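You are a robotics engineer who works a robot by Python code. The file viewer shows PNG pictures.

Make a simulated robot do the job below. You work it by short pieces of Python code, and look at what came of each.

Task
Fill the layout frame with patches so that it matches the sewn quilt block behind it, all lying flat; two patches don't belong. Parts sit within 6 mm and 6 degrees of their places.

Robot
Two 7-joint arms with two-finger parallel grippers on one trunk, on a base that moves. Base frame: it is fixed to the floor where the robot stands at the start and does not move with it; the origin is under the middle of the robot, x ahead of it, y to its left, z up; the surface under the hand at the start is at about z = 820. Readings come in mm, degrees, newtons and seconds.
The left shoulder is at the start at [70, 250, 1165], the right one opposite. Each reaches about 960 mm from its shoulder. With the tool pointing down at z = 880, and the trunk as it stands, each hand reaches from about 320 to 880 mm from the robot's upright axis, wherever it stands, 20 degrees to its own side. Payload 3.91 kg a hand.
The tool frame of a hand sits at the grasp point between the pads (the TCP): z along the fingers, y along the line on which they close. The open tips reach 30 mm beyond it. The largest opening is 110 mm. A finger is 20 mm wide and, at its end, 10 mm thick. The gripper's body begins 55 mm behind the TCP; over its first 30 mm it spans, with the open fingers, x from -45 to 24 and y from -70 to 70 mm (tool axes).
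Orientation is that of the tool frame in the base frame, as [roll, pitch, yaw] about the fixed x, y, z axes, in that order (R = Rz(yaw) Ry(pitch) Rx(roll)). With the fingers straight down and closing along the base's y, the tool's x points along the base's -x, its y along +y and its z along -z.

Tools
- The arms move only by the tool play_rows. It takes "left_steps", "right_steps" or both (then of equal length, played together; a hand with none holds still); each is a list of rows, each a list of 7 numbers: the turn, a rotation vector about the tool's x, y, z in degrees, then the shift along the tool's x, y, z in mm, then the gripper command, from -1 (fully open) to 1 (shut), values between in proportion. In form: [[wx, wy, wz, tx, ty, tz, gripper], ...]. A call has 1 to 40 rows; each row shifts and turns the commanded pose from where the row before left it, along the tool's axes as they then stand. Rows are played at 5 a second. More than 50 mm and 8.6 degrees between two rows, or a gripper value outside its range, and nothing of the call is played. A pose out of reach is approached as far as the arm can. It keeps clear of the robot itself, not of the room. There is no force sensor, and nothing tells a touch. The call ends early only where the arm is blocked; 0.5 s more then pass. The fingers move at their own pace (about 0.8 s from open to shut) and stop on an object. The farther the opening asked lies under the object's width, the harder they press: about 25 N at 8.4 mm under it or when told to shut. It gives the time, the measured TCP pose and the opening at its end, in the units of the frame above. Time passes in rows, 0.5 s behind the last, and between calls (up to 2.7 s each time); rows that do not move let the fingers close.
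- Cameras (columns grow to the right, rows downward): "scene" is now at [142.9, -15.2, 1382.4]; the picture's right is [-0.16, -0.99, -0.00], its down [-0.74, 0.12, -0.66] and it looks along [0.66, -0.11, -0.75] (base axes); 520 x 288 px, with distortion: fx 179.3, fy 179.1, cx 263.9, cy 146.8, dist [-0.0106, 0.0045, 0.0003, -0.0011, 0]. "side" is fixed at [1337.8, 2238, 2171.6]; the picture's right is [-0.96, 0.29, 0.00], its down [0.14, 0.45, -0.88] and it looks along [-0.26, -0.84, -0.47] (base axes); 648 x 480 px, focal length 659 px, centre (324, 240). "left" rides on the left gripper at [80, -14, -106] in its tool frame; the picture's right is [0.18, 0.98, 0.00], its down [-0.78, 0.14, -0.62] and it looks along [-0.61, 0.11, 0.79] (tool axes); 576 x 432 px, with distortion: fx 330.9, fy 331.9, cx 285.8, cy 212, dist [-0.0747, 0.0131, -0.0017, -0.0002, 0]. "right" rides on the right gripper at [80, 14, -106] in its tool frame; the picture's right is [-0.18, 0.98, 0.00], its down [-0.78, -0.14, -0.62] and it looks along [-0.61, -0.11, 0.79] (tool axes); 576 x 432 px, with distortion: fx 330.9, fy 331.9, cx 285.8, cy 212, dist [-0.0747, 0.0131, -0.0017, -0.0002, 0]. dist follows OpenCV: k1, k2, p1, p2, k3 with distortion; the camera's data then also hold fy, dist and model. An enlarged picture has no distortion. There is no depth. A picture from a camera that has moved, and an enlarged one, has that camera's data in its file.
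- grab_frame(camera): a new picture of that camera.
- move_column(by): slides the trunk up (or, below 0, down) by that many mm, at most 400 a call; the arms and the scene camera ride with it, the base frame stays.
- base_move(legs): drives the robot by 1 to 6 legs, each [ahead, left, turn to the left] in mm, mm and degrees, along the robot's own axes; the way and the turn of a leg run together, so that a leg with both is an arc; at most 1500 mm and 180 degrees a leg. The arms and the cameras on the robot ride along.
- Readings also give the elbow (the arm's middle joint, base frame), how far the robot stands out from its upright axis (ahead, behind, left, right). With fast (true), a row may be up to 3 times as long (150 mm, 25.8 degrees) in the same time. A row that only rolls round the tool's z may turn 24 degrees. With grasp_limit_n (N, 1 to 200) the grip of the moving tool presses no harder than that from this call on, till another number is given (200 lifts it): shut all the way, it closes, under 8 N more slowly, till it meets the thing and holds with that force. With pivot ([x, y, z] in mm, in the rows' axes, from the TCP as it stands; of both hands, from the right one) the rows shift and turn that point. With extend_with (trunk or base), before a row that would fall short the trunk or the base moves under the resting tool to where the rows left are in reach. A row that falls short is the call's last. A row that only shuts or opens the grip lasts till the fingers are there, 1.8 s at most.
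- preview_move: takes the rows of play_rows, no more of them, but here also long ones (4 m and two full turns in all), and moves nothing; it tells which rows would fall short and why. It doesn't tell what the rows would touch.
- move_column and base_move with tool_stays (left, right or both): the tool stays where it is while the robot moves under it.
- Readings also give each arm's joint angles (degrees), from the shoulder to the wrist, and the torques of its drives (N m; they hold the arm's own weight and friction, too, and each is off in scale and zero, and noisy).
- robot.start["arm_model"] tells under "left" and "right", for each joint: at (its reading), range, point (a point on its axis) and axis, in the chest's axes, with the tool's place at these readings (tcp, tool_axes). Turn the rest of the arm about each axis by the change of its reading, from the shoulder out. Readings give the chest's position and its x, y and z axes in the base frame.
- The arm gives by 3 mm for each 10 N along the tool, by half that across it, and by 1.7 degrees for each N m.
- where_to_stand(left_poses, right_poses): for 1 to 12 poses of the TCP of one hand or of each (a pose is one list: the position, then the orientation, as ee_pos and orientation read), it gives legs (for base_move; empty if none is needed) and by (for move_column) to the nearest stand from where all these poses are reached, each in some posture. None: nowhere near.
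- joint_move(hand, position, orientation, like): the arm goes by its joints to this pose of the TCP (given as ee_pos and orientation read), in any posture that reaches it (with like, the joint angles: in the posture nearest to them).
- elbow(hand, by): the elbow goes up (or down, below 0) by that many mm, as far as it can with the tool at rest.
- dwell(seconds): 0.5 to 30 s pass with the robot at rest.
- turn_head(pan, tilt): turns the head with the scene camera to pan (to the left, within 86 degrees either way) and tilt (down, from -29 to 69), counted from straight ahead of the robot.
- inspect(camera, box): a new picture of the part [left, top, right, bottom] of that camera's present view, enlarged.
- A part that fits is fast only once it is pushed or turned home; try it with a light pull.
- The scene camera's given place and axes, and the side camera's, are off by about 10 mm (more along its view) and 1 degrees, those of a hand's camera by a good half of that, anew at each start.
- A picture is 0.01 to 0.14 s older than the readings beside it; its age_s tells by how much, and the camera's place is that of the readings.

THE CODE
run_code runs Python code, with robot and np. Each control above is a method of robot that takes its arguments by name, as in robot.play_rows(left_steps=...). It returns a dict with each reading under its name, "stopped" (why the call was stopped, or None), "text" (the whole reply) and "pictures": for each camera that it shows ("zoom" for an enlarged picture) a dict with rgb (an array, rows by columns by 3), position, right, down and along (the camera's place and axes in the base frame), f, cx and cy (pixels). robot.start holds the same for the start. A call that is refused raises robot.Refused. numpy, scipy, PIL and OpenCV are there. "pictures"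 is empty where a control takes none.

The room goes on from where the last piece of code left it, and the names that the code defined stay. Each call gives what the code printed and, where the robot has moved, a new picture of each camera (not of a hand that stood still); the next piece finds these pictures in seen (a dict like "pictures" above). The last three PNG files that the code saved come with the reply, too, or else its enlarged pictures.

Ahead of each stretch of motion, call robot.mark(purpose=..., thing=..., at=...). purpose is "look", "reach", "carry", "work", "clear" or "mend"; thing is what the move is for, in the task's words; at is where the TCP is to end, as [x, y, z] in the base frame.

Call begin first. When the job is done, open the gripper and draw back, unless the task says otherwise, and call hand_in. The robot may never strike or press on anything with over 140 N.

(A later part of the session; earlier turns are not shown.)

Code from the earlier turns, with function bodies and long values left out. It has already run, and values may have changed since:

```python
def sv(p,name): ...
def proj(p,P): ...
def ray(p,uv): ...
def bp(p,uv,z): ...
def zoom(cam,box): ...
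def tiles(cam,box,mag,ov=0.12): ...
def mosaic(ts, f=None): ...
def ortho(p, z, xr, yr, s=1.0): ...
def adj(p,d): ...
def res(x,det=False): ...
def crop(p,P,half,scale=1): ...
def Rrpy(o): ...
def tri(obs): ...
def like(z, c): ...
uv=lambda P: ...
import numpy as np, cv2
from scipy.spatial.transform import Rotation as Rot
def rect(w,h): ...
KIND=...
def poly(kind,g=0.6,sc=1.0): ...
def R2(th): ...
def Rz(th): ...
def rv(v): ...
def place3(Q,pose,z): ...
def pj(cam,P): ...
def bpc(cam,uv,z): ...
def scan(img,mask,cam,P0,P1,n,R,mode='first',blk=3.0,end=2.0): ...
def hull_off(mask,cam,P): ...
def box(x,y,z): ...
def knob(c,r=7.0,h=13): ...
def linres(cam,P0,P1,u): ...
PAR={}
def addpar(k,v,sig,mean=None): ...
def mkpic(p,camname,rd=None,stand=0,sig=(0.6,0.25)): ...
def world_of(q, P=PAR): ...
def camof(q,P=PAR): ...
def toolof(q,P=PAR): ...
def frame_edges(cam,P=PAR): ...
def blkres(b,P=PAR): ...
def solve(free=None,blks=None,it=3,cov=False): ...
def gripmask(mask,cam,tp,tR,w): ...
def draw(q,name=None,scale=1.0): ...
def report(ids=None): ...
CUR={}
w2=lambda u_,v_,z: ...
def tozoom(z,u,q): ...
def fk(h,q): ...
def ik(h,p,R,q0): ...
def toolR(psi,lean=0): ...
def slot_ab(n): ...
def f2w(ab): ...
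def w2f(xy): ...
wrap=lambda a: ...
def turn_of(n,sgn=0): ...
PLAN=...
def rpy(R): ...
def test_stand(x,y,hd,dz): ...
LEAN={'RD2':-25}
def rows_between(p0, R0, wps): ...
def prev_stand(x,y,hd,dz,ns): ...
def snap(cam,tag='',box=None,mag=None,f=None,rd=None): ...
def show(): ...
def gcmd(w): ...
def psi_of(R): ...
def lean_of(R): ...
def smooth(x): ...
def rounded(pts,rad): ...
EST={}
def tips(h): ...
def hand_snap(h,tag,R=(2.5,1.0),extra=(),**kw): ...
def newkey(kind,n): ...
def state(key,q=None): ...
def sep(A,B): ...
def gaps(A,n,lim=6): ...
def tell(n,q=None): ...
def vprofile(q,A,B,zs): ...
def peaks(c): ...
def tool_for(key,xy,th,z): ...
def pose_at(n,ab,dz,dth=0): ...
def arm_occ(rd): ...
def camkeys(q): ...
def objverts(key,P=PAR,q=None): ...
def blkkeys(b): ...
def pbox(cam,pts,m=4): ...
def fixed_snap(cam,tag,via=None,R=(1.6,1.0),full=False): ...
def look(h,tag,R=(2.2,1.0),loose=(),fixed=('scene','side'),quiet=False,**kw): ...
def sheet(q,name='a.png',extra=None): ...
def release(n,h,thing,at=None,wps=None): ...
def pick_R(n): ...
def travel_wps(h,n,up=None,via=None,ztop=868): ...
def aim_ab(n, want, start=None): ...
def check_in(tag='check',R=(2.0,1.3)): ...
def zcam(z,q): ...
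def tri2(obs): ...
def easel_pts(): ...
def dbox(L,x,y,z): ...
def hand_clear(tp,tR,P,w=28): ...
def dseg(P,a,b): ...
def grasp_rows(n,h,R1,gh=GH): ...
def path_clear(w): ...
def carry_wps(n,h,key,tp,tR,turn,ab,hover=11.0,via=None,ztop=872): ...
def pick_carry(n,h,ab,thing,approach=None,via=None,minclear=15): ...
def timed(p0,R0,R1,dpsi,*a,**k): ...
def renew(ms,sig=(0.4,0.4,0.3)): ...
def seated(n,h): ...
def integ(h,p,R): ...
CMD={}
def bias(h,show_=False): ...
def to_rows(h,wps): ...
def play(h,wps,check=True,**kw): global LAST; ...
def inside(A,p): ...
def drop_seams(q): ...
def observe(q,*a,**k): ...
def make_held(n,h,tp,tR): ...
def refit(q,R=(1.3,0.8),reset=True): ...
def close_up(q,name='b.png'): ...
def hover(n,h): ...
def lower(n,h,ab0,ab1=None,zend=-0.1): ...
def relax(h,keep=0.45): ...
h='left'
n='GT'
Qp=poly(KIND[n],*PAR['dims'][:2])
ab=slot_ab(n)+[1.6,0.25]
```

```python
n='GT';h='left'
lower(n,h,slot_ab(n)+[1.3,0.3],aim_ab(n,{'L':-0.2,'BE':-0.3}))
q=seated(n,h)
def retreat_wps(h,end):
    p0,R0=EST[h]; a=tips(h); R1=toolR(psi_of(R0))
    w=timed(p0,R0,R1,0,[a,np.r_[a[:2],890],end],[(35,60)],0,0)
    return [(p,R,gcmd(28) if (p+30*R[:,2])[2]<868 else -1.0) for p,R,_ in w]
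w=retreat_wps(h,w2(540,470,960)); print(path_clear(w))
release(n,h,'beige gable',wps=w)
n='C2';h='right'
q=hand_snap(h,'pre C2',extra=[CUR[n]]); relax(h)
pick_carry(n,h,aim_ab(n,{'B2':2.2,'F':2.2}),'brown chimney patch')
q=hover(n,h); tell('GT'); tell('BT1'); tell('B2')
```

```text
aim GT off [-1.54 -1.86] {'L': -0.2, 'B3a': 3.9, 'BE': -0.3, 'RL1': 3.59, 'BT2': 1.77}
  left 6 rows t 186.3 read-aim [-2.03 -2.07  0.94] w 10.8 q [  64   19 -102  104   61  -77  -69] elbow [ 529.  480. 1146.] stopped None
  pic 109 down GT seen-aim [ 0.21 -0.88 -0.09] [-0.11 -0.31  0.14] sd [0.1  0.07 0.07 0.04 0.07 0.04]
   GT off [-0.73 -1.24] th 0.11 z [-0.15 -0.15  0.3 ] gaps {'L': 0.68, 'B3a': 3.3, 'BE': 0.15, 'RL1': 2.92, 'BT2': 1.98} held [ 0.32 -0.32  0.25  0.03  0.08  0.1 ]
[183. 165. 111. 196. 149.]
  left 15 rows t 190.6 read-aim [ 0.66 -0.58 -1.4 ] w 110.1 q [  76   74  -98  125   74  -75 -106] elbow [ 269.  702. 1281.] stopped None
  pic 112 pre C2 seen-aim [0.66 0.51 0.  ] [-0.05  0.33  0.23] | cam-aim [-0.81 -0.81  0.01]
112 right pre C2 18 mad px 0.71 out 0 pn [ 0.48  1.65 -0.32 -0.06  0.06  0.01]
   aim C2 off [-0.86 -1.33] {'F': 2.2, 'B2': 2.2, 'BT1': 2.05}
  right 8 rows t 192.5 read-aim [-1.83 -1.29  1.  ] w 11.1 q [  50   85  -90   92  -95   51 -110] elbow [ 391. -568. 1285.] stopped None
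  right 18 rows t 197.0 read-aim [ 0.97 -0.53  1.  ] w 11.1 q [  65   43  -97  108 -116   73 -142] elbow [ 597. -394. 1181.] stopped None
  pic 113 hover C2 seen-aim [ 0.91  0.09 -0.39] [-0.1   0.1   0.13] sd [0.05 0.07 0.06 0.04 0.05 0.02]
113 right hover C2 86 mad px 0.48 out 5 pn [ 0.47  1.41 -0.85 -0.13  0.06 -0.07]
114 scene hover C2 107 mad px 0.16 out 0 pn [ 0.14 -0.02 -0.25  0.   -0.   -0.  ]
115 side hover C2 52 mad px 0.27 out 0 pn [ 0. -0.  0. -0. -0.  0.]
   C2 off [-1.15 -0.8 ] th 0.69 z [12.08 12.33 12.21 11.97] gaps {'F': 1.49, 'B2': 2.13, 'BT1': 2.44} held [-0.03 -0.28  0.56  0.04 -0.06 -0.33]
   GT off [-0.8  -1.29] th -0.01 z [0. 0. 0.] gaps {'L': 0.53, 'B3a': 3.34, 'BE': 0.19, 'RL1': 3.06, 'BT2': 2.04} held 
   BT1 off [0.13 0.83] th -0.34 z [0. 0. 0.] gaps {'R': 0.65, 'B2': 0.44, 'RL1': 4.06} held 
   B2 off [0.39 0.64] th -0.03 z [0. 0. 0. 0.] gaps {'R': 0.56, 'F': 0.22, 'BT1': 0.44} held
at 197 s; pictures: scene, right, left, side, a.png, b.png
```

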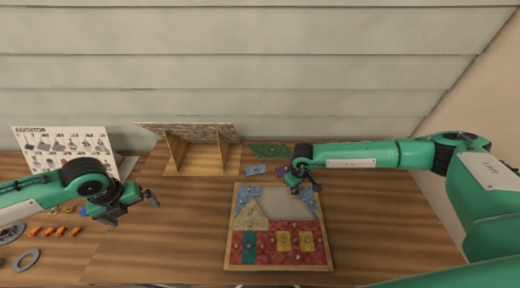

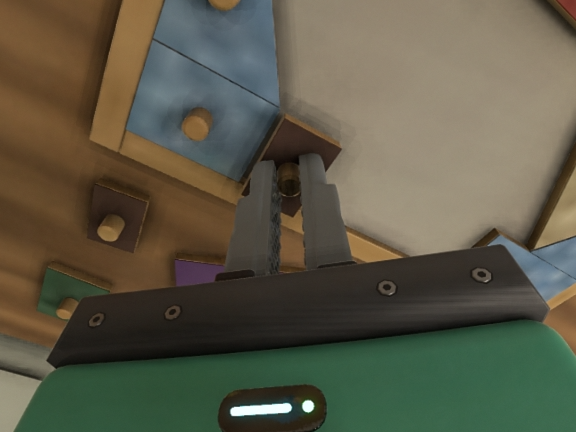

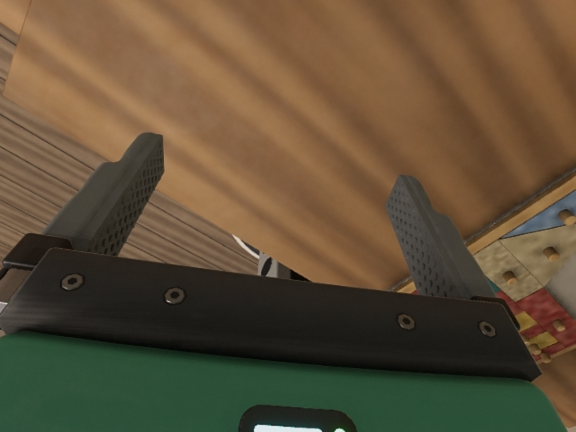

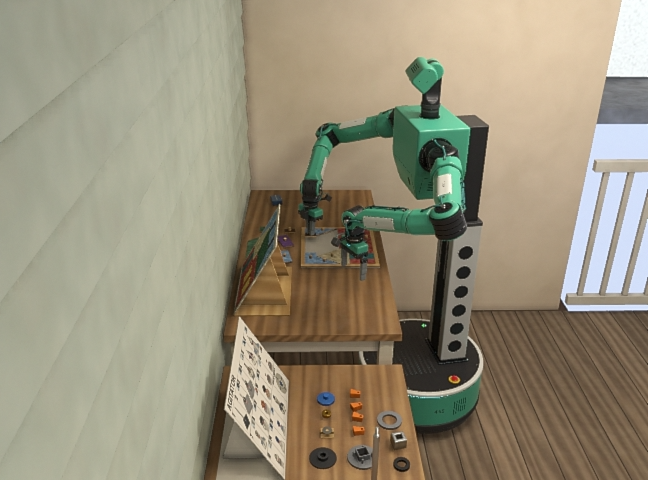

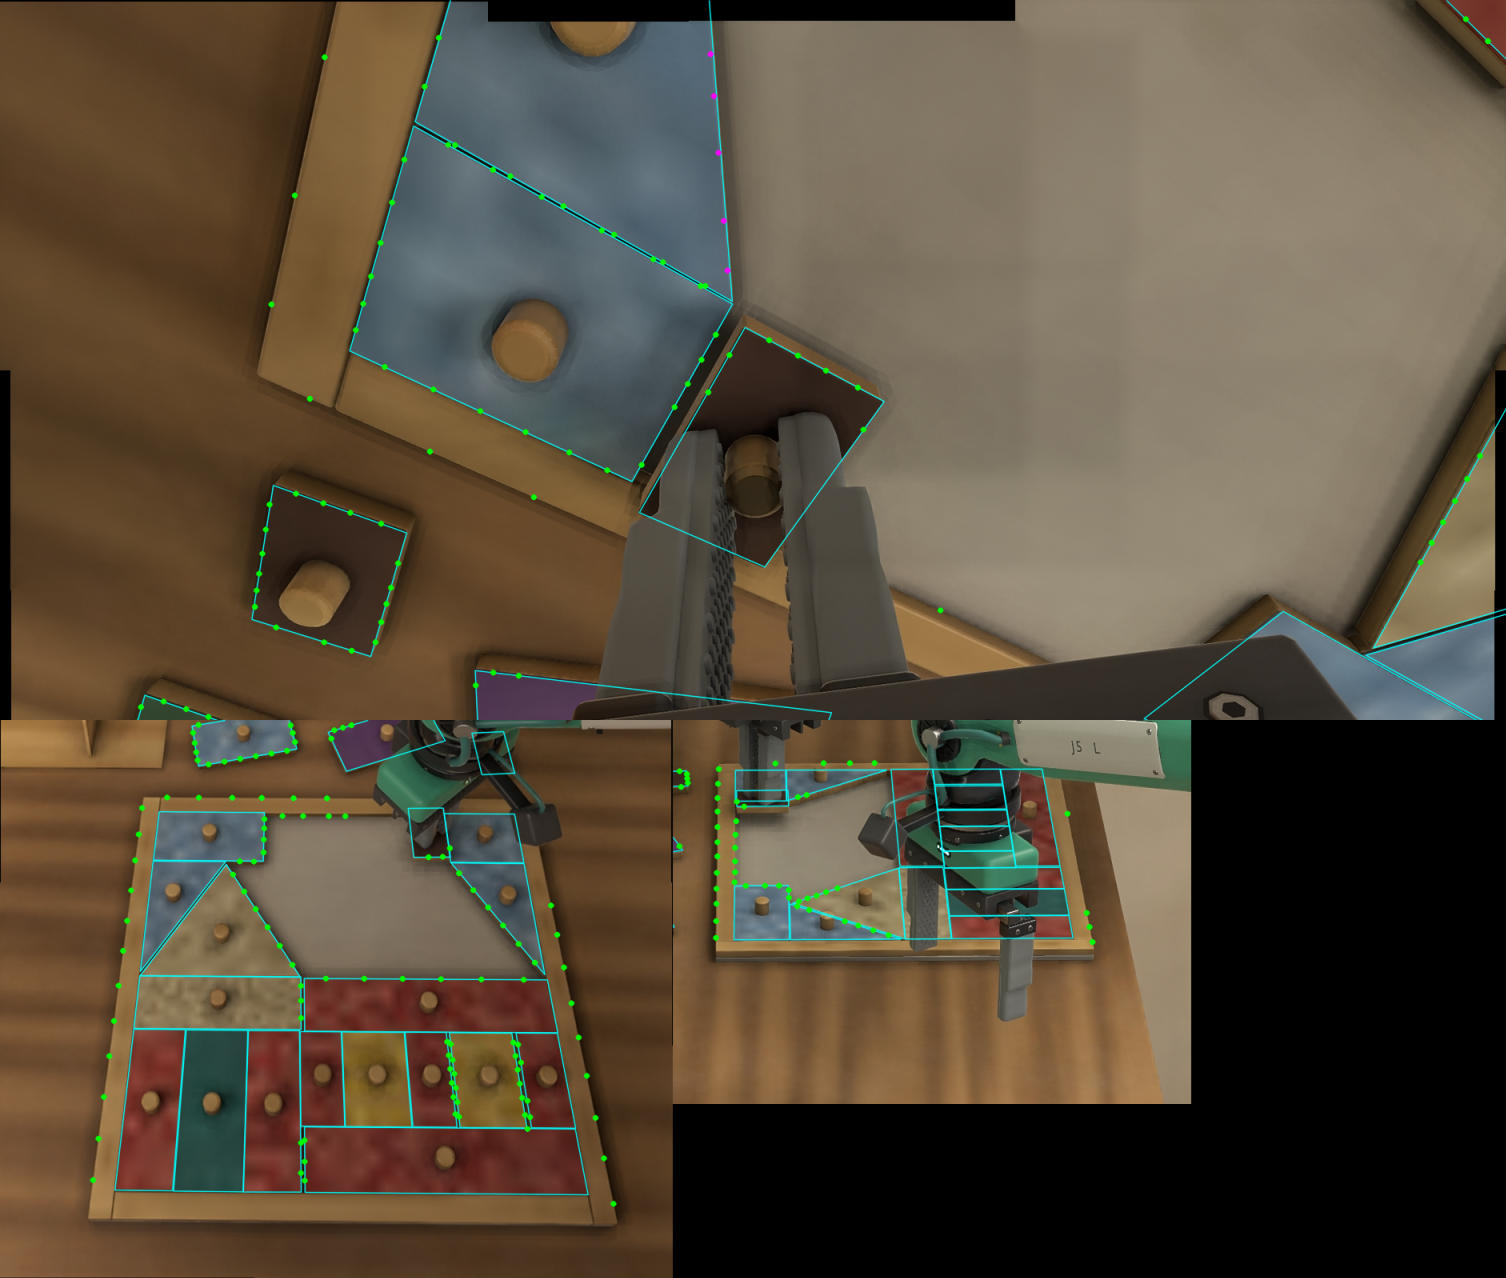

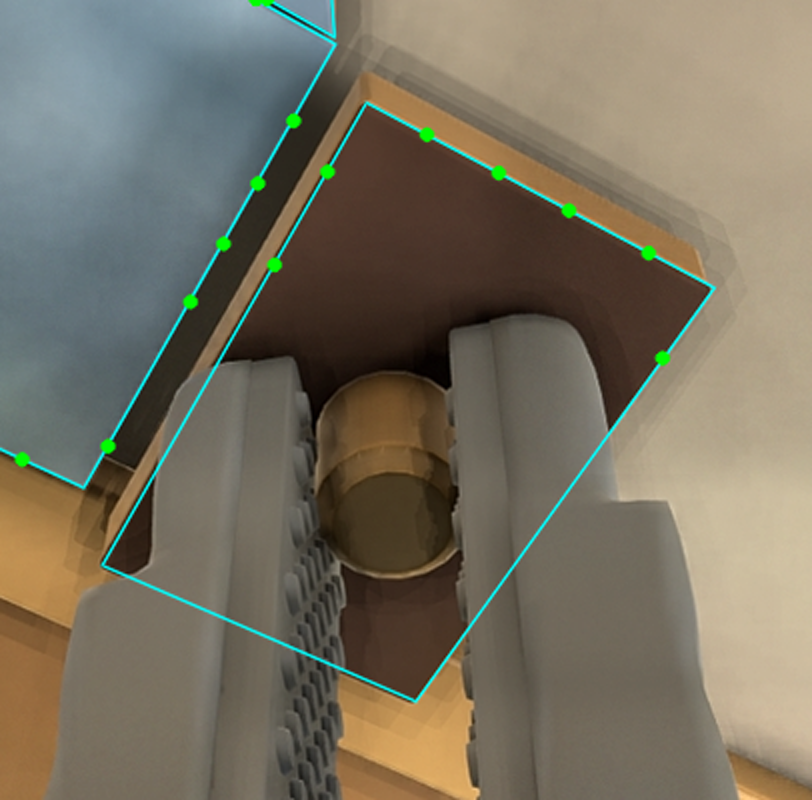

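```python
n='C2';h='right'
lower(n,h,aim_ab(n,{'B2':2.0,'F':2.0}),aim_ab(n,{'B2':-0.5,'F':-0.4}))
q=seated(n,h); release(n,h,'brown chimney patch')
n='B3b'; PLAN[n]=(20,0); LEAN[n]=-12
w=travel_wps(h,n); print('clear',path_clear(w))
pick_carry(n,h,aim_ab(n,{'C2':2.2,'F':2.2}),'blue patch',approach=w,minclear=25)
q=hover(n,h); tell('C2')
```

```text
aim C2 off [-0.75 -1.13] {'F': 2.0, 'B2': 2.0, 'BT1': 2.31}
   aim C2 off [1.75 1.27] {'F': -0.4, 'B2': -0.5, 'BT1': 1.06}
  right 6 rows t 198.3 read-aim [-0.92  0.35  1.84] w 11.1 q [  64   44  -97  107 -116   72 -142] elbow [ 597. -397. 1177.] stopped None
  pic 116 down C2 seen-aim [-0.82  1.35  0.77] [0.02 0.43 0.08] sd [0.13 0.09 0.06 0.05 0.06 0.04]
   C2 off [ 0.73 -0.09] th 0.02 z [0.93 1.   0.64 0.57] gaps {'F': 0.96, 'B2': 0.55, 'BT1': 0.91} held [-0.02 -0.26  0.5  -0.05 -0.07 -0.35]
  right 1 rows t 199.2 read-aim [-0.2  -2.4   1.17] w 28.2 q [  64   44  -97  107 -117   72 -142] elbow [ 595. -396. 1176.] stopped None
clear [ 71.  64. 138. 110.  48.]
   aim B3b off [-0.61 -1.33] {'F': 2.2, 'C2': 2.2}
  right 13 rows t 202.2 read-aim [-0.65 -0.57  0.93] w 10.9 q [  65   21  -93   82 -121   67 -135] elbow [ 645. -249. 1147.] stopped None
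  right 10 rows t 204.5 read-aim [-0.38 -2.35  1.62] w 10.9 q [  61   38  -95  111 -132   73 -111] elbow [ 606. -362. 1150.] stopped None
  pic 119 hover B3b seen-aim [-0.53 -0.47 -0.24] [ 0.01 -0.18  0.33] sd [0.04 0.05 0.03 0.01 0.03 0.01]
119 right hover B3b 156 mad px 0.47 out 0 pn [ 0.21  0.46  0.11  0.06 -0.03 -0.05]
120 scene hover B3b 90 mad px 0.21 out 0 pn [-0.05  0.07 -0.06 -0.   -0.02 -0.01]
121 side hover B3b 55 mad px 0.27 out 0 pn [ 0. -0.  0. -0. -0.  0.]
   B3b off [-0.18 -1.21] th 0.30 z [12.56 12.47 12.19 12.29] gaps {'F': 1.84, 'C2': 1.78} held [-0.11  0.41 -0.04  0.1  -0.51  0.  ]
   C2 off [0.9  0.38] th -0.13 z [0. 0. 0. 0.] gaps {'F': 0.46, 'B2': 0.44, 'BT1': 0.82} held
at 205 s; pictures: scene, right, side, a.png, b.png
```

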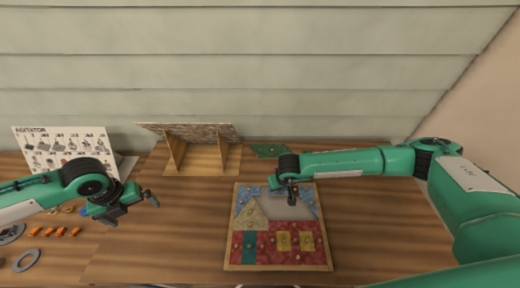

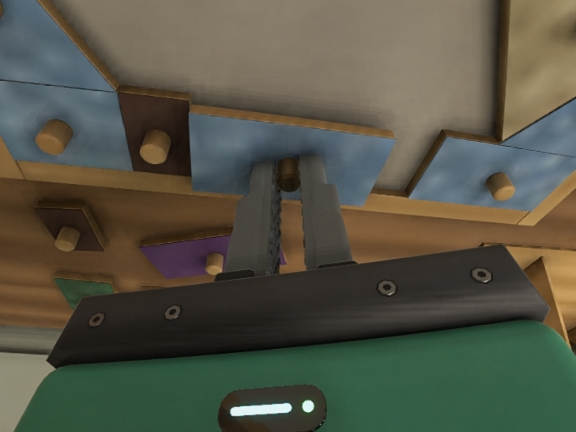

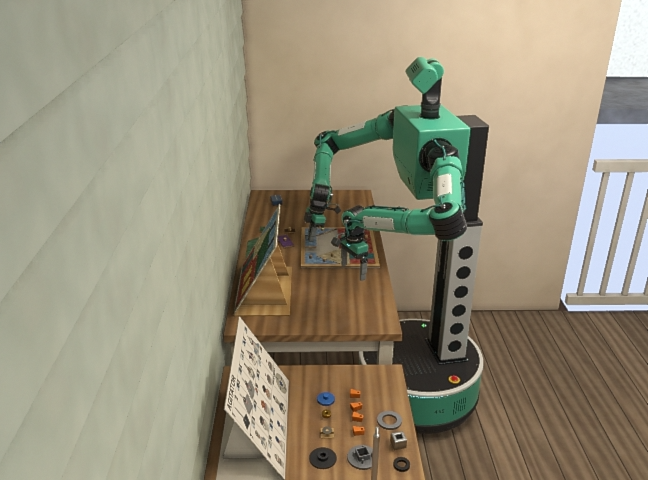

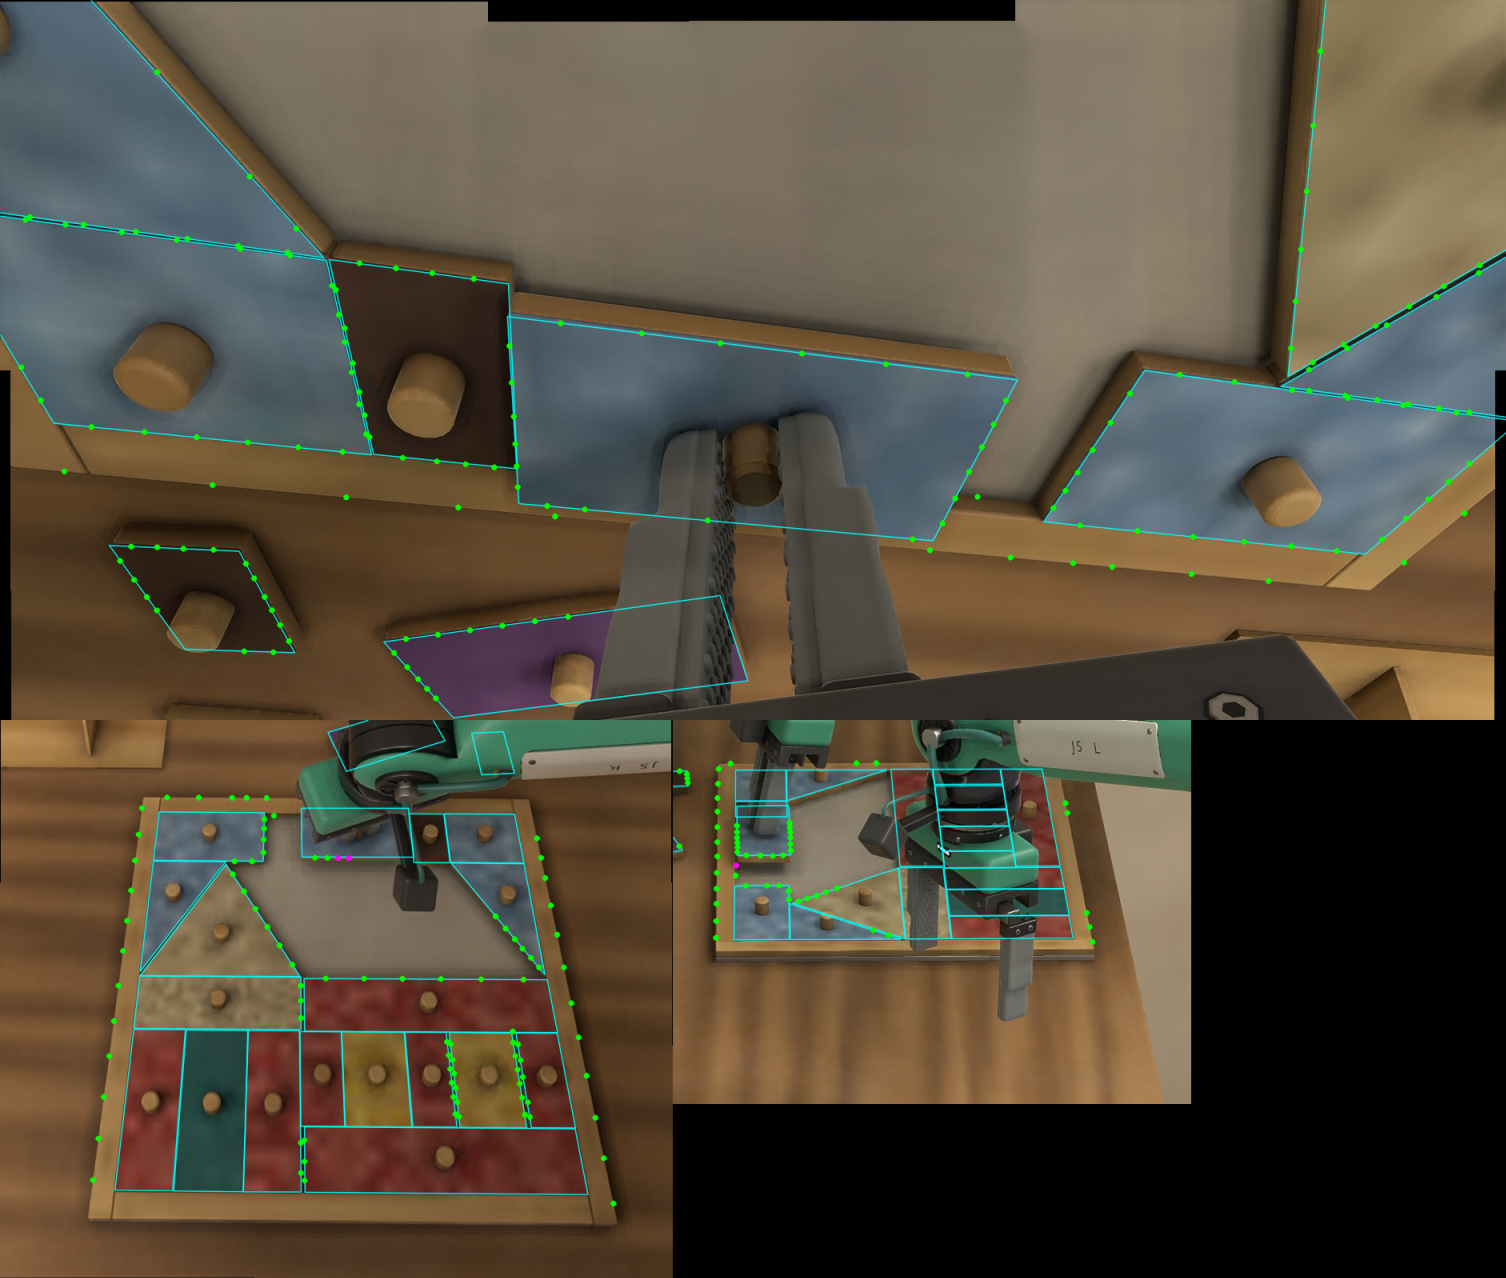

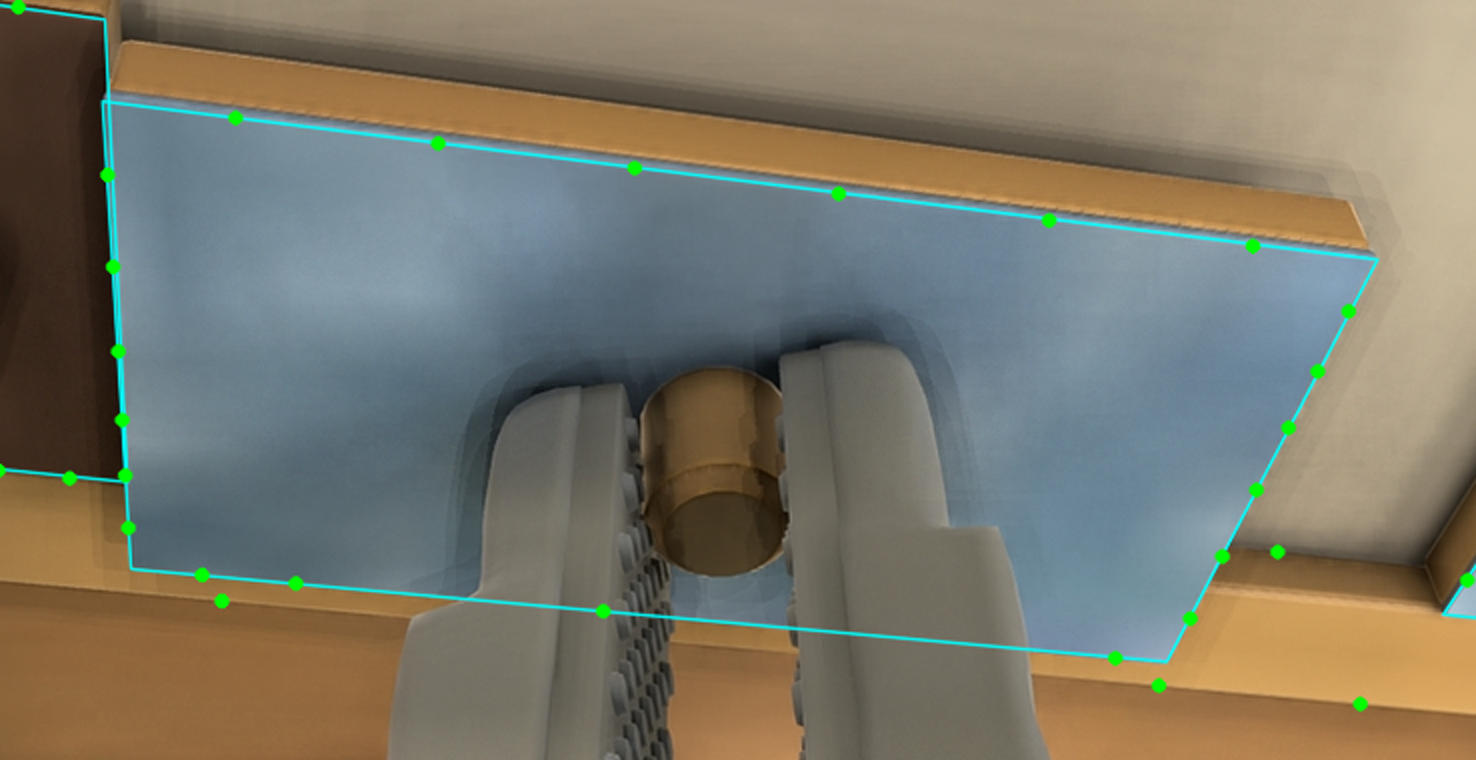

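```python
n='B3b';h='right'
lower(n,h,aim_ab(n,{'C2':1.8,'F':1.9}),aim_ab(n,{'C2':-0.8,'F':-0.7}))
q=seated(n,h); release(n,h,'blue patch')
n='C1'; PLAN[n]=(5,0)
pick_carry(n,h,aim_ab(n,{'B3a':'B3b','F':2.2}),'brown chimney patch',approach=travel_wps(h,n))
q=hover(n,h); [tell(m) for m in ('B3b','B3a','C2')]
```

```text
aim B3b off [-0.08 -1.03] {'F': 1.9, 'C2': 1.8}
   aim B3b off [2.52 1.57] {'F': -0.7, 'C2': -0.8}
  right 6 rows t 205.9 read-aim [-1.34 -0.05  0.66] w 10.9 q [  60   38  -96  110 -133   72 -110] elbow [ 606. -366. 1149.] stopped None
  pic 122 down B3b seen-aim [-0.65  0.89  0.11] [-0.02 -0.07 -0.18] sd [0.03 0.04 0.03 0.02 0.03 0.02]
   B3b off [1.86 0.8 ] th -0.17 z [0.19 0.14 0.14 0.18] gaps {'F': -0.07, 'C2': -0.03} held [-0.11  0.46 -0.03  0.05 -0.58  0.03]
  right 1 rows t 206.5 read-aim [ 0.42 -0.84  1.75] w 27.8 q [  60   38  -96  110 -133   72 -110] elbow [ 600. -362. 1149.] stopped None
   aim C1 off [ 0.65 -1.33] {'F': 2.2, 'B3a': 2.01, 'B3b': 2.01}
  right 12 rows t 209.3 read-aim [ 0.61 -0.61  0.  ] w 11.0 q [  63   46  -91   92 -110   70 -130] elbow [ 587. -413. 1180.] stopped None
  right 11 rows t 211.9 read-aim [-1.93  1.89  0.6 ] w 11.0 q [  62   26  -92   98 -117   80 -101] elbow [ 634. -288. 1142.] stopped None
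  pic 125 hover C1 seen-aim [-0.87  1.08  0.01] [ 0.51 -0.09  0.37] sd [0.05 0.05 0.04 0.03 0.05 0.02]
125 right hover C1 113 mad px 0.48 out 0 pn [-0.31  0.53 -0.72  0.05 -0.18 -0.03]
126 scene hover C1 89 mad px 0.17 out 0 pn [ 0.01  0.1  -0.12 -0.01 -0.02 -0.01]
127 side hover C1 37 mad px 0.20 out 0 pn [ 0. -0.  0. -0. -0.  0.]
   C1 off [-0.33 -2.89] th 0.53 z [11.9  11.66 11.61 11.85] gaps {'F': 3.62, 'B3a': 0.84, 'B3b': 2.41} held [ 0.12 -0.4   0.16 -0.75 -0.02 -0.07]
   B3b off [1.58 0.65] th -0.46 z [0. 0. 0. 0.] gaps {'F': -0.15, 'C2': 0.18} held 
   B3a off [-0.55  0.76] th -0.09 z [0. 0. 0. 0.] gaps {'L': 0.38, 'F': 0.04, 'GT': 3.1, 'BT2': 0.46} held 
   C2 off [1.03 0.49] th -0.13 z [0. 0. 0. 0.] gaps {'F': 0.35, 'B3b': 0.18, 'B2': 0.33, 'BT1': 0.71} held
at 212 s; pictures: scene, right, side, a.png, b.png
```

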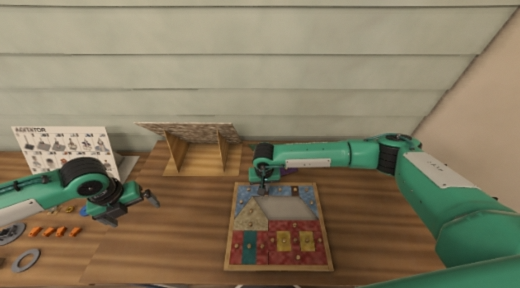

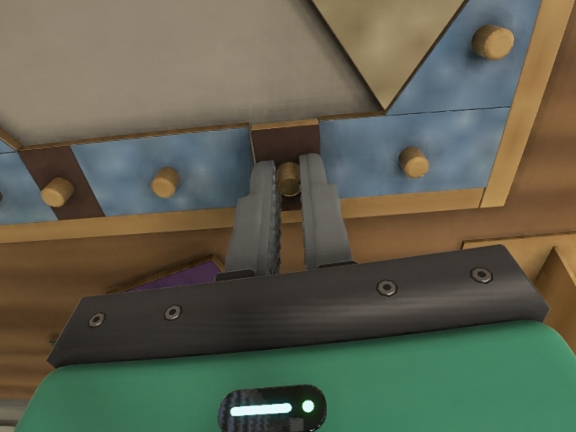

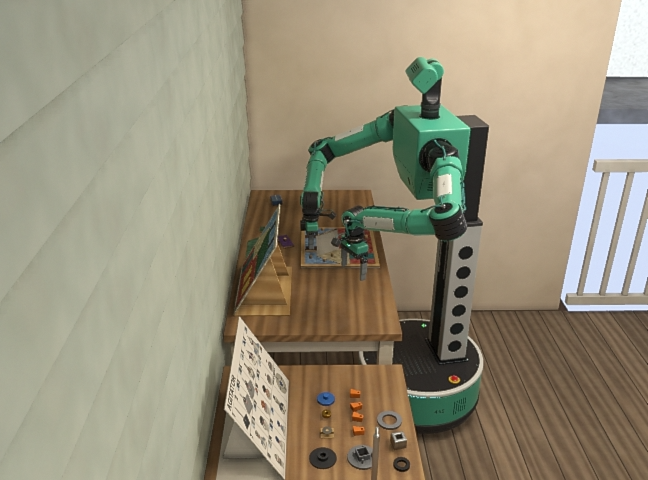

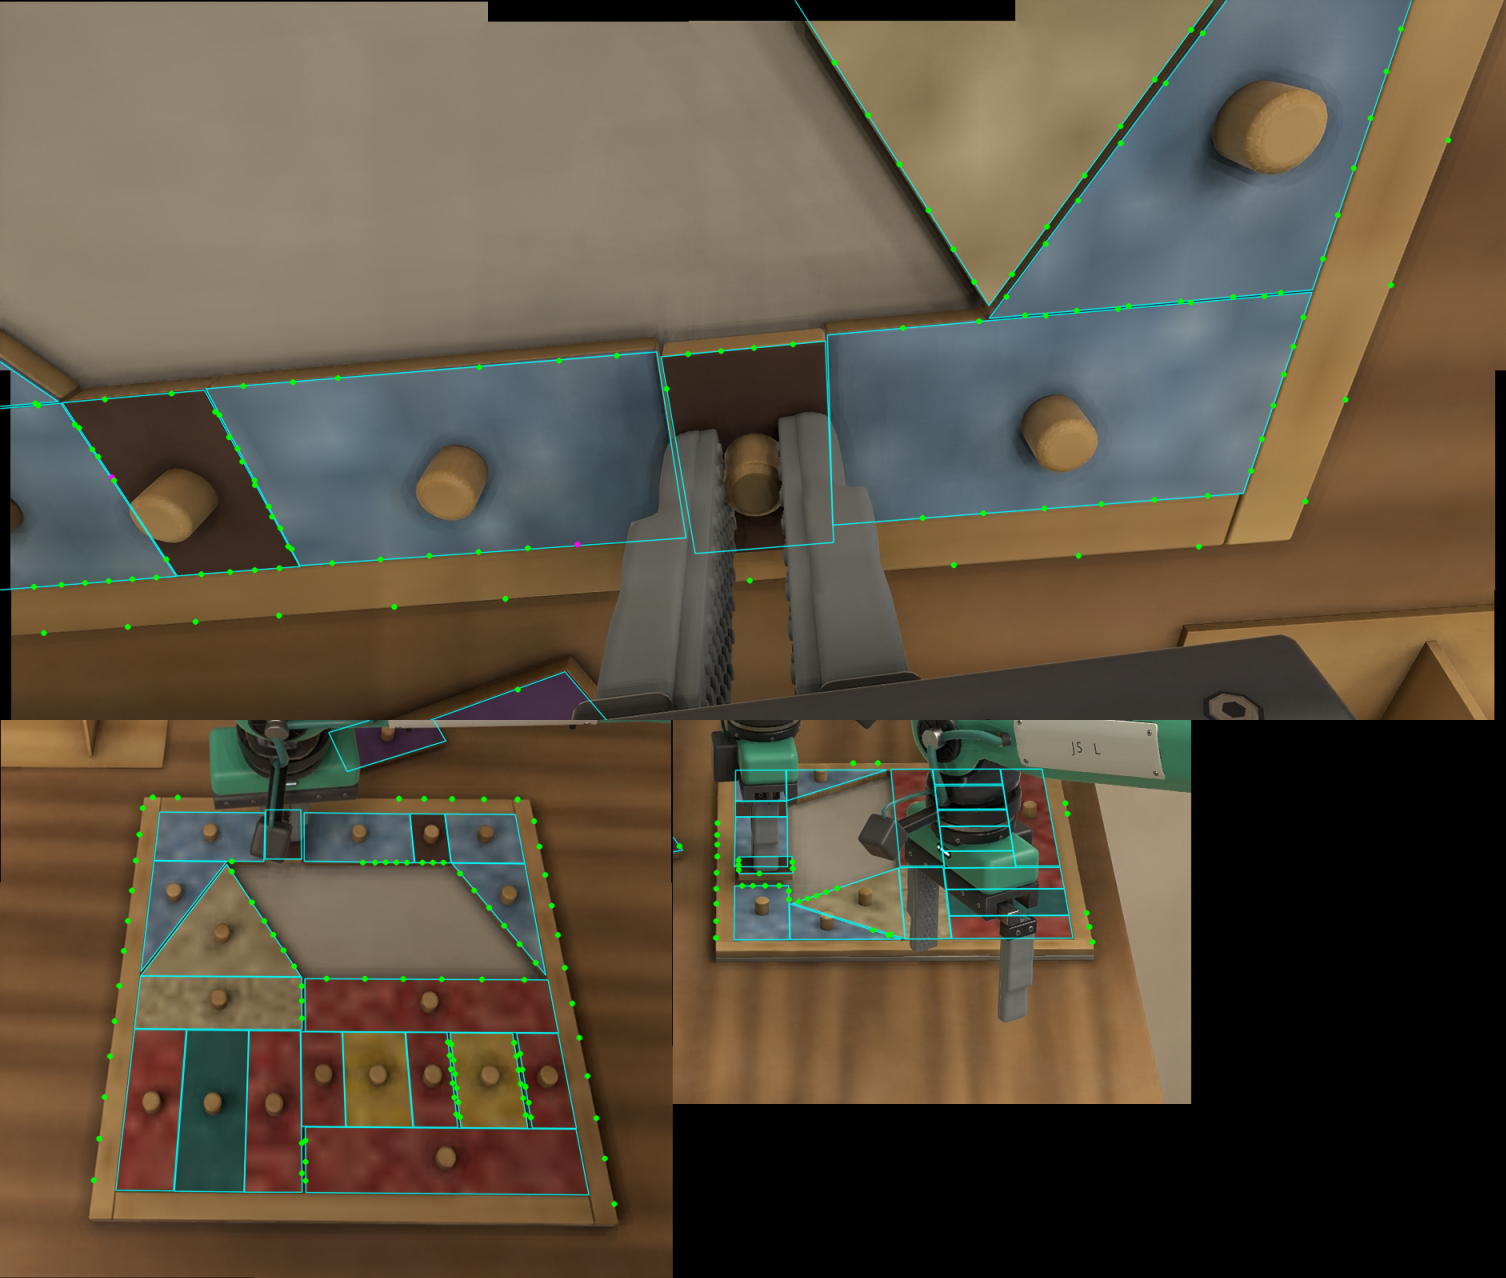

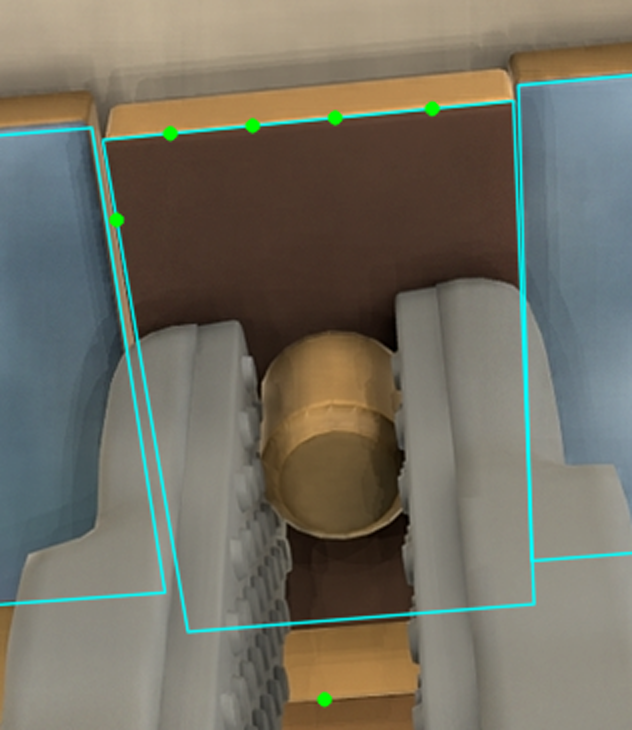

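```python
n='C1';h='right'
a0=aim_ab(n,{'B3a':'B3b','F':2.4}); lower(n,h,a0,a0+[0,3.0])
q=seated(n,h); release(n,h,'brown chimney patch')
n='ROOF'; PLAN[n]=(0,0); LEAN[n]=-11
def best_ab(n):
    from scipy.optimize import minimize
    Q=poly(KIND[n],*PAR['dims'][:2]); N={m:w2f(objverts(k)) for m,k in CUR.items() if k[0]=='in' and m!=n}; wa=PAR['fd'][0]
    def f(x):
        A=Q@R2(x[2]).T+slot_ab(n)+x[:2]; g=np.array([sep(A,B) for B in N.values()]+[wa-A[:,0].max()]); return np.log(np.exp(-4*g).sum())
    x=minimize(f,[0,0,0.],method='Nelder-Mead',options=dict(initial_simplex=[[0,0,0],[.5,0,0],[0,.5,0],[0,0,.2]])).x
    print('   best',x,gaps(Q@R2(x[2]).T+slot_ab(n)+x[:2],n)); return slot_ab(n)+x[:2],x[2]
ab,dth=best_ab(n)
w=travel_wps(h,n); print('clear',path_clear(w))
pick_carry(n,h,ab,'green roof',approach=w,minclear=25)
q=hover(n,h); [tell(m) for m in ('C1','B3b','BT1','GT')]
```

```text
aim C1 off [ 0.44 -1.53] {'F': 2.4, 'B3a': 1.82, 'B3b': 1.82}
  right 6 rows t 213.3 read-aim [-0.89 -0.04  0.84] w 11.0 q [  62   26  -92   96 -117   79 -101] elbow [ 633. -284. 1138.] stopped None
  pic 128 down C1 seen-aim [-0.42  0.7   0.05] [-0.05  0.29  0.12] sd [0.04 0.04 0.04 0.02 0.05 0.02]
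   C1 off [-0.13  0.66] th 0.08 z [0.38 0.47 0.2  0.11] gaps {'F': 0.19, 'B3a': 1.33, 'B3b': 2.41} held [ 0.04 -0.47  0.11 -0.62 -0.09 -0.12]
  right 1 rows t 213.9 read-aim [-1.57 -1.34  1.59] w 28.1 q [  62   26  -93   97 -118   79 -101] elbow [ 633. -284. 1138.] stopped None
   best [-0.2  -0.47 -0.04] {'R': 1.58, 'B3a': 1.88, 'B3b': 1.76, 'B2': 2.16, 'C1': 1.91, 'C2': 1.83, 'BE': 1.52, 'RL1': 1.65, 'GT': 1.65, 'BT1': 1.65, 'BT2': 2.53}
clear [ 66.  63. 116. 115.  73.]
  right 14 rows t 217.1 read-aim [-0.19 -0.06  0.08] w 11.4 q [  66   20  -90   63 -117   67 -123] elbow [ 652. -245. 1160.] stopped None
  right 13 rows t 220.0 read-aim [-0.87  0.01  1.57] w 11.4 q [  58   38  -97  120 -137   82  -83] elbow [ 593. -369. 1138.] stopped None
  pic 131 hover ROOF seen-aim [-0.37  0.37 -0.11] [-0.03  0.06  0.3 ] sd [0.04 0.06 0.05 0.02 0.04 0.02]
131 right hover ROOF 126 mad px 0.36 out 2 pn [ 0.65  2.52 -1.01  0.11 -0.02  0.11]
132 scene hover ROOF 86 mad px 0.15 out 0 pn [ 0.14 -0.03 -0.17 -0.01  0.01  0.01]
133 side hover ROOF 45 mad px 0.20 out 0 pn [ 0. -0.  0. -0. -0.  0.]
   ROOF off [-0.38 -0.75] th 0.54 z [12.93 12.64 12.43 12.73] gaps {'R': 1.28, 'B3a': 3.16, 'B3b': 1.69, 'B2': 2.52, 'C1': 2.93, 'C2': 1.48, 'BE': 1.27, 'RL1': 1.27, 'GT': 0.64, 'BT1': 0.89, 'BT2': 2.85} held [ 0.07  0.2   0.24  0.29 -0.13  0.13]
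   C1 off [-0.19  0.66] th 0.15 z [0. 0. 0. 0.] gaps {'F': 0.17, 'B3a': 1.24, 'B3b': 2.55} held 
   B3b off [1.73 0.75] th -0.44 z [0. 0. 0. 0.] gaps {'F': -0.24, 'C1': 2.55, 'C2': 0.07} held 
   BT1 off [0.25 0.79] th -0.30 z [0. 0. 0.] gaps {'R': 0.54, 'B2': 0.41, 'C2': 0.64, 'RL1': 3.99} held 
   GT off [-0.88 -1.16] th 0.18 z [0. 0. 0.] gaps {'L': 0.56, 'B3a': 3.02, 'BE': 0.18, 'RL1': 2.66, 'BT2': 1.71} held
at 220 s; pictures: scene, right, side, a.png, b.png
```

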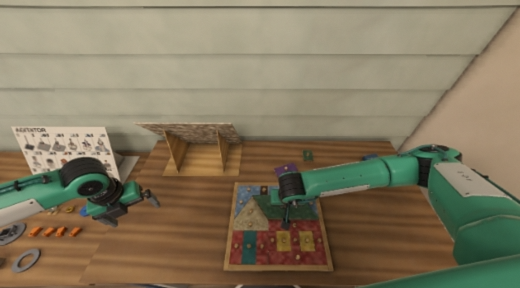

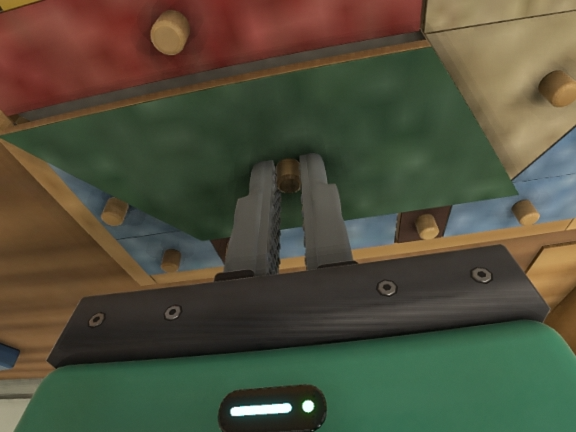

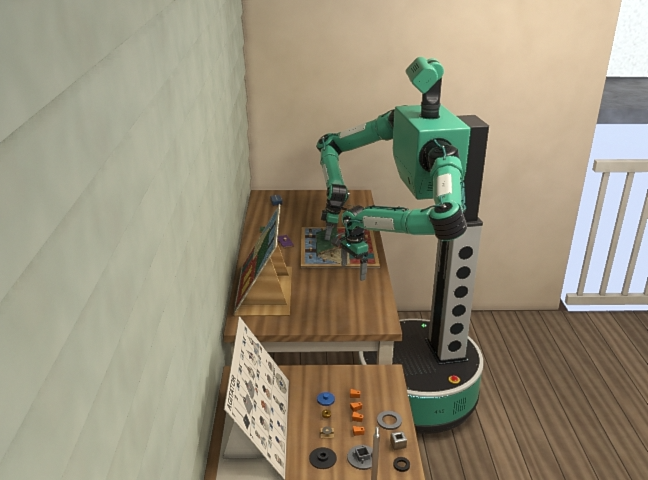

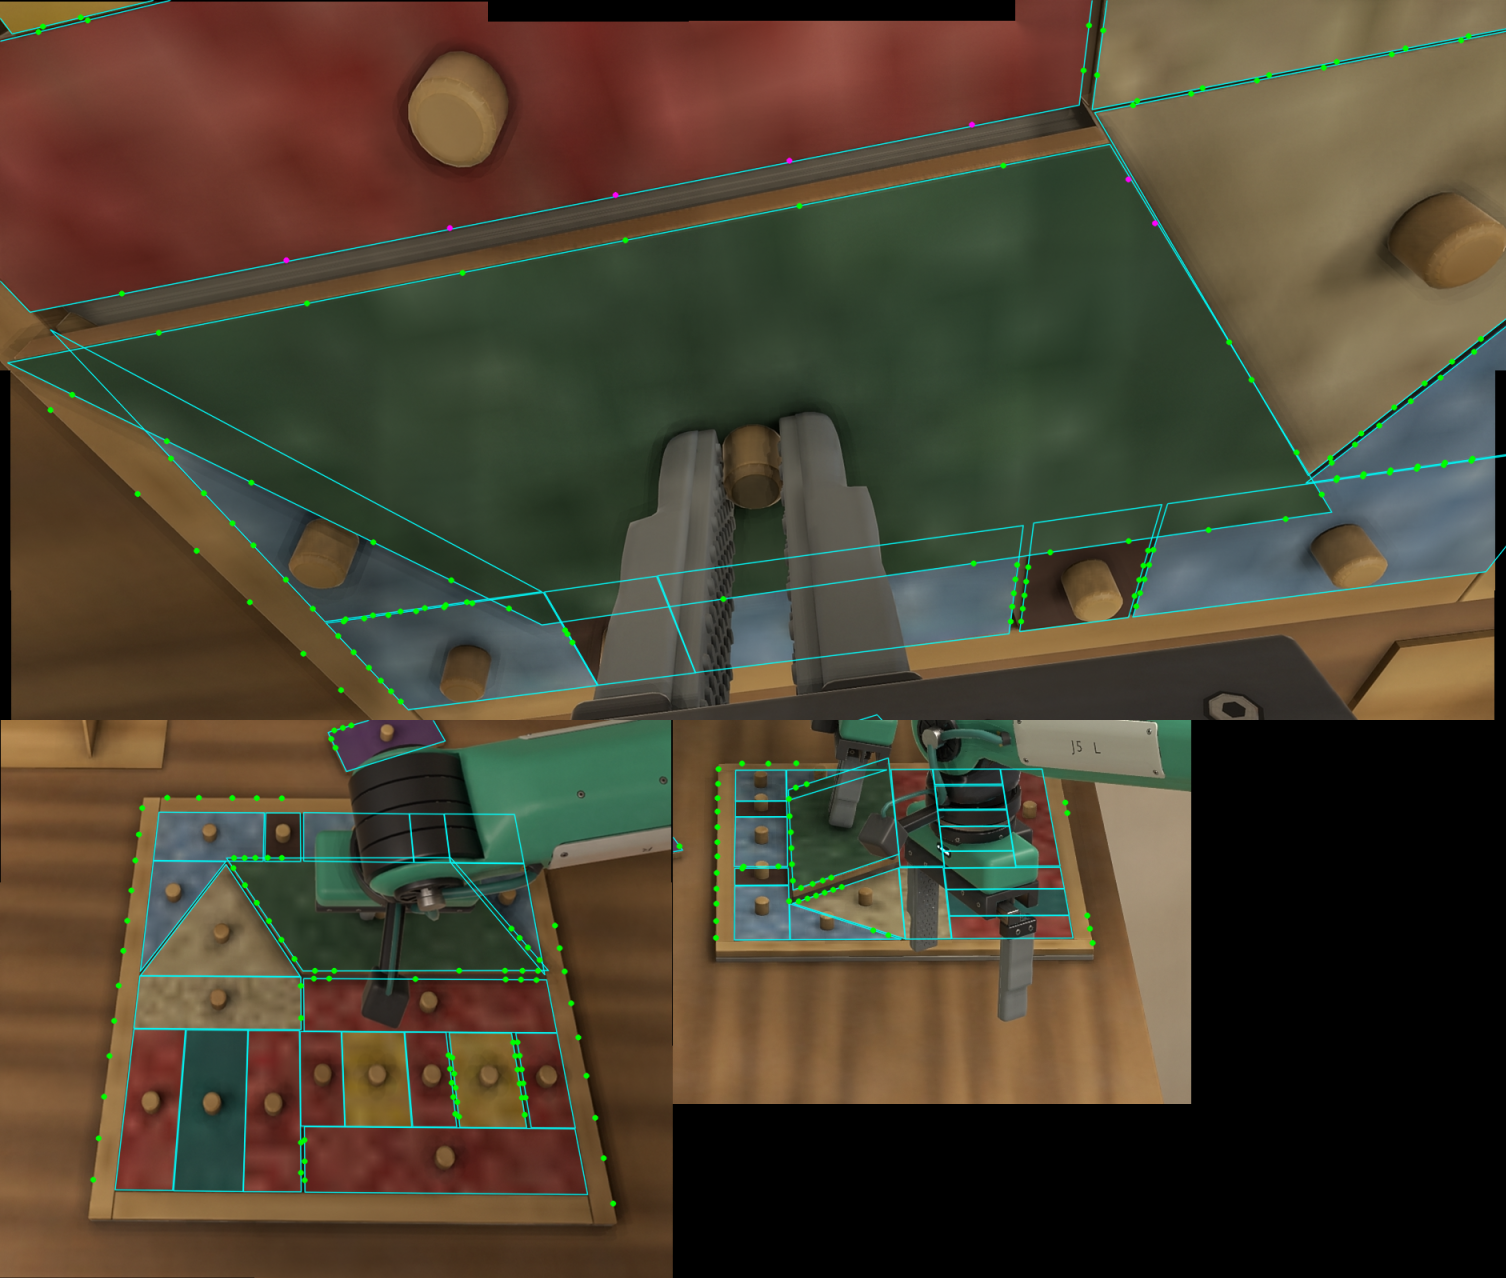

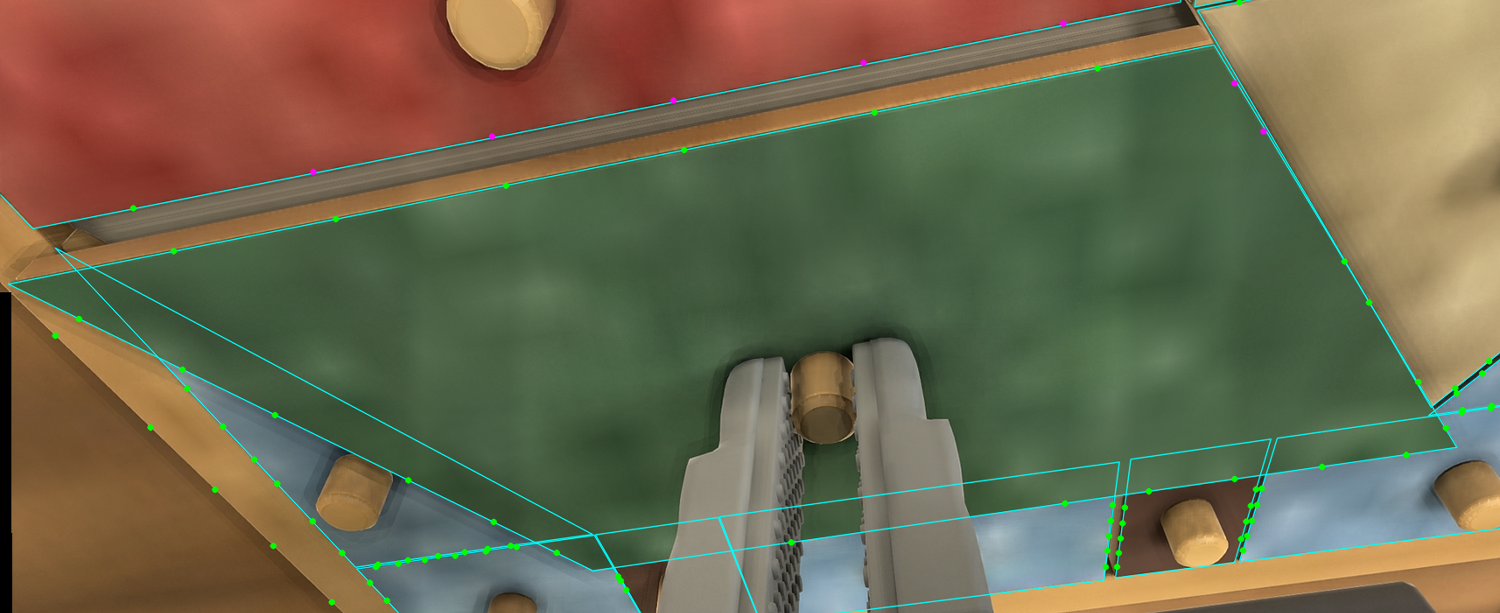

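```python
n='ROOF';h='right'
ab,dth=best_ab(n); relax(h,0.55)
play(h,[(*pose_at(n,ab,dz,dth),1.0) for dz in (10.0,8.2)])
q=look(h,'low '+n,R=(1.3,0.8),quiet=True); tell(n,q); c,th,z,A=state(CUR[n],q); g=gaps(A,n)
if min(g.values())>0.7:
    ab2=c+0.6*(ab-c); th2=th+0.6*(dth-th)
    play(h,[(*pose_at(n,ab2,dz,th2),1.0) for dz in (6.5,3.5,1.0,0.0)])
    q=seated(n,h)
sheet(q)
```

```text
best [-0.18 -0.5  -0.05] {'R': 1.56, 'B3a': 1.9, 'B3b': 1.78, 'B2': 2.16, 'C1': 1.9, 'C2': 1.87, 'BE': 1.54, 'RL1': 1.7, 'GT': 1.63, 'BT1': 1.7, 'BT2': 2.55}
  right 2 rows t 220.7 read-aim [-1.01 -0.11  1.37] w 11.4 q [  58   38  -97  120 -137   82  -82] elbow [ 590. -367. 1136.] stopped None
  pic 134 low ROOF seen-aim [-1.16 -1.89  0.95] [0.28 0.27 0.21] sd [0.04 0.07 0.09 0.03 0.06 0.02]
   ROOF off [ 1.68 -1.31] th 0.12 z [9.61 9.13 8.72 9.2 ] gaps {'R': -0.44, 'B3a': 3.04, 'B3b': 2.51, 'B2': 2.61, 'C1': 2.95, 'C2': 2.5, 'BE': 2.64, 'RL1': 1.22, 'GT': 2.77, 'BT1': 0.28, 'BT2': 4.63} held [-0.07  0.19  0.2   0.33 -0.14  0.08]
at 221 s; pictures: scene, right, side, a.png
```

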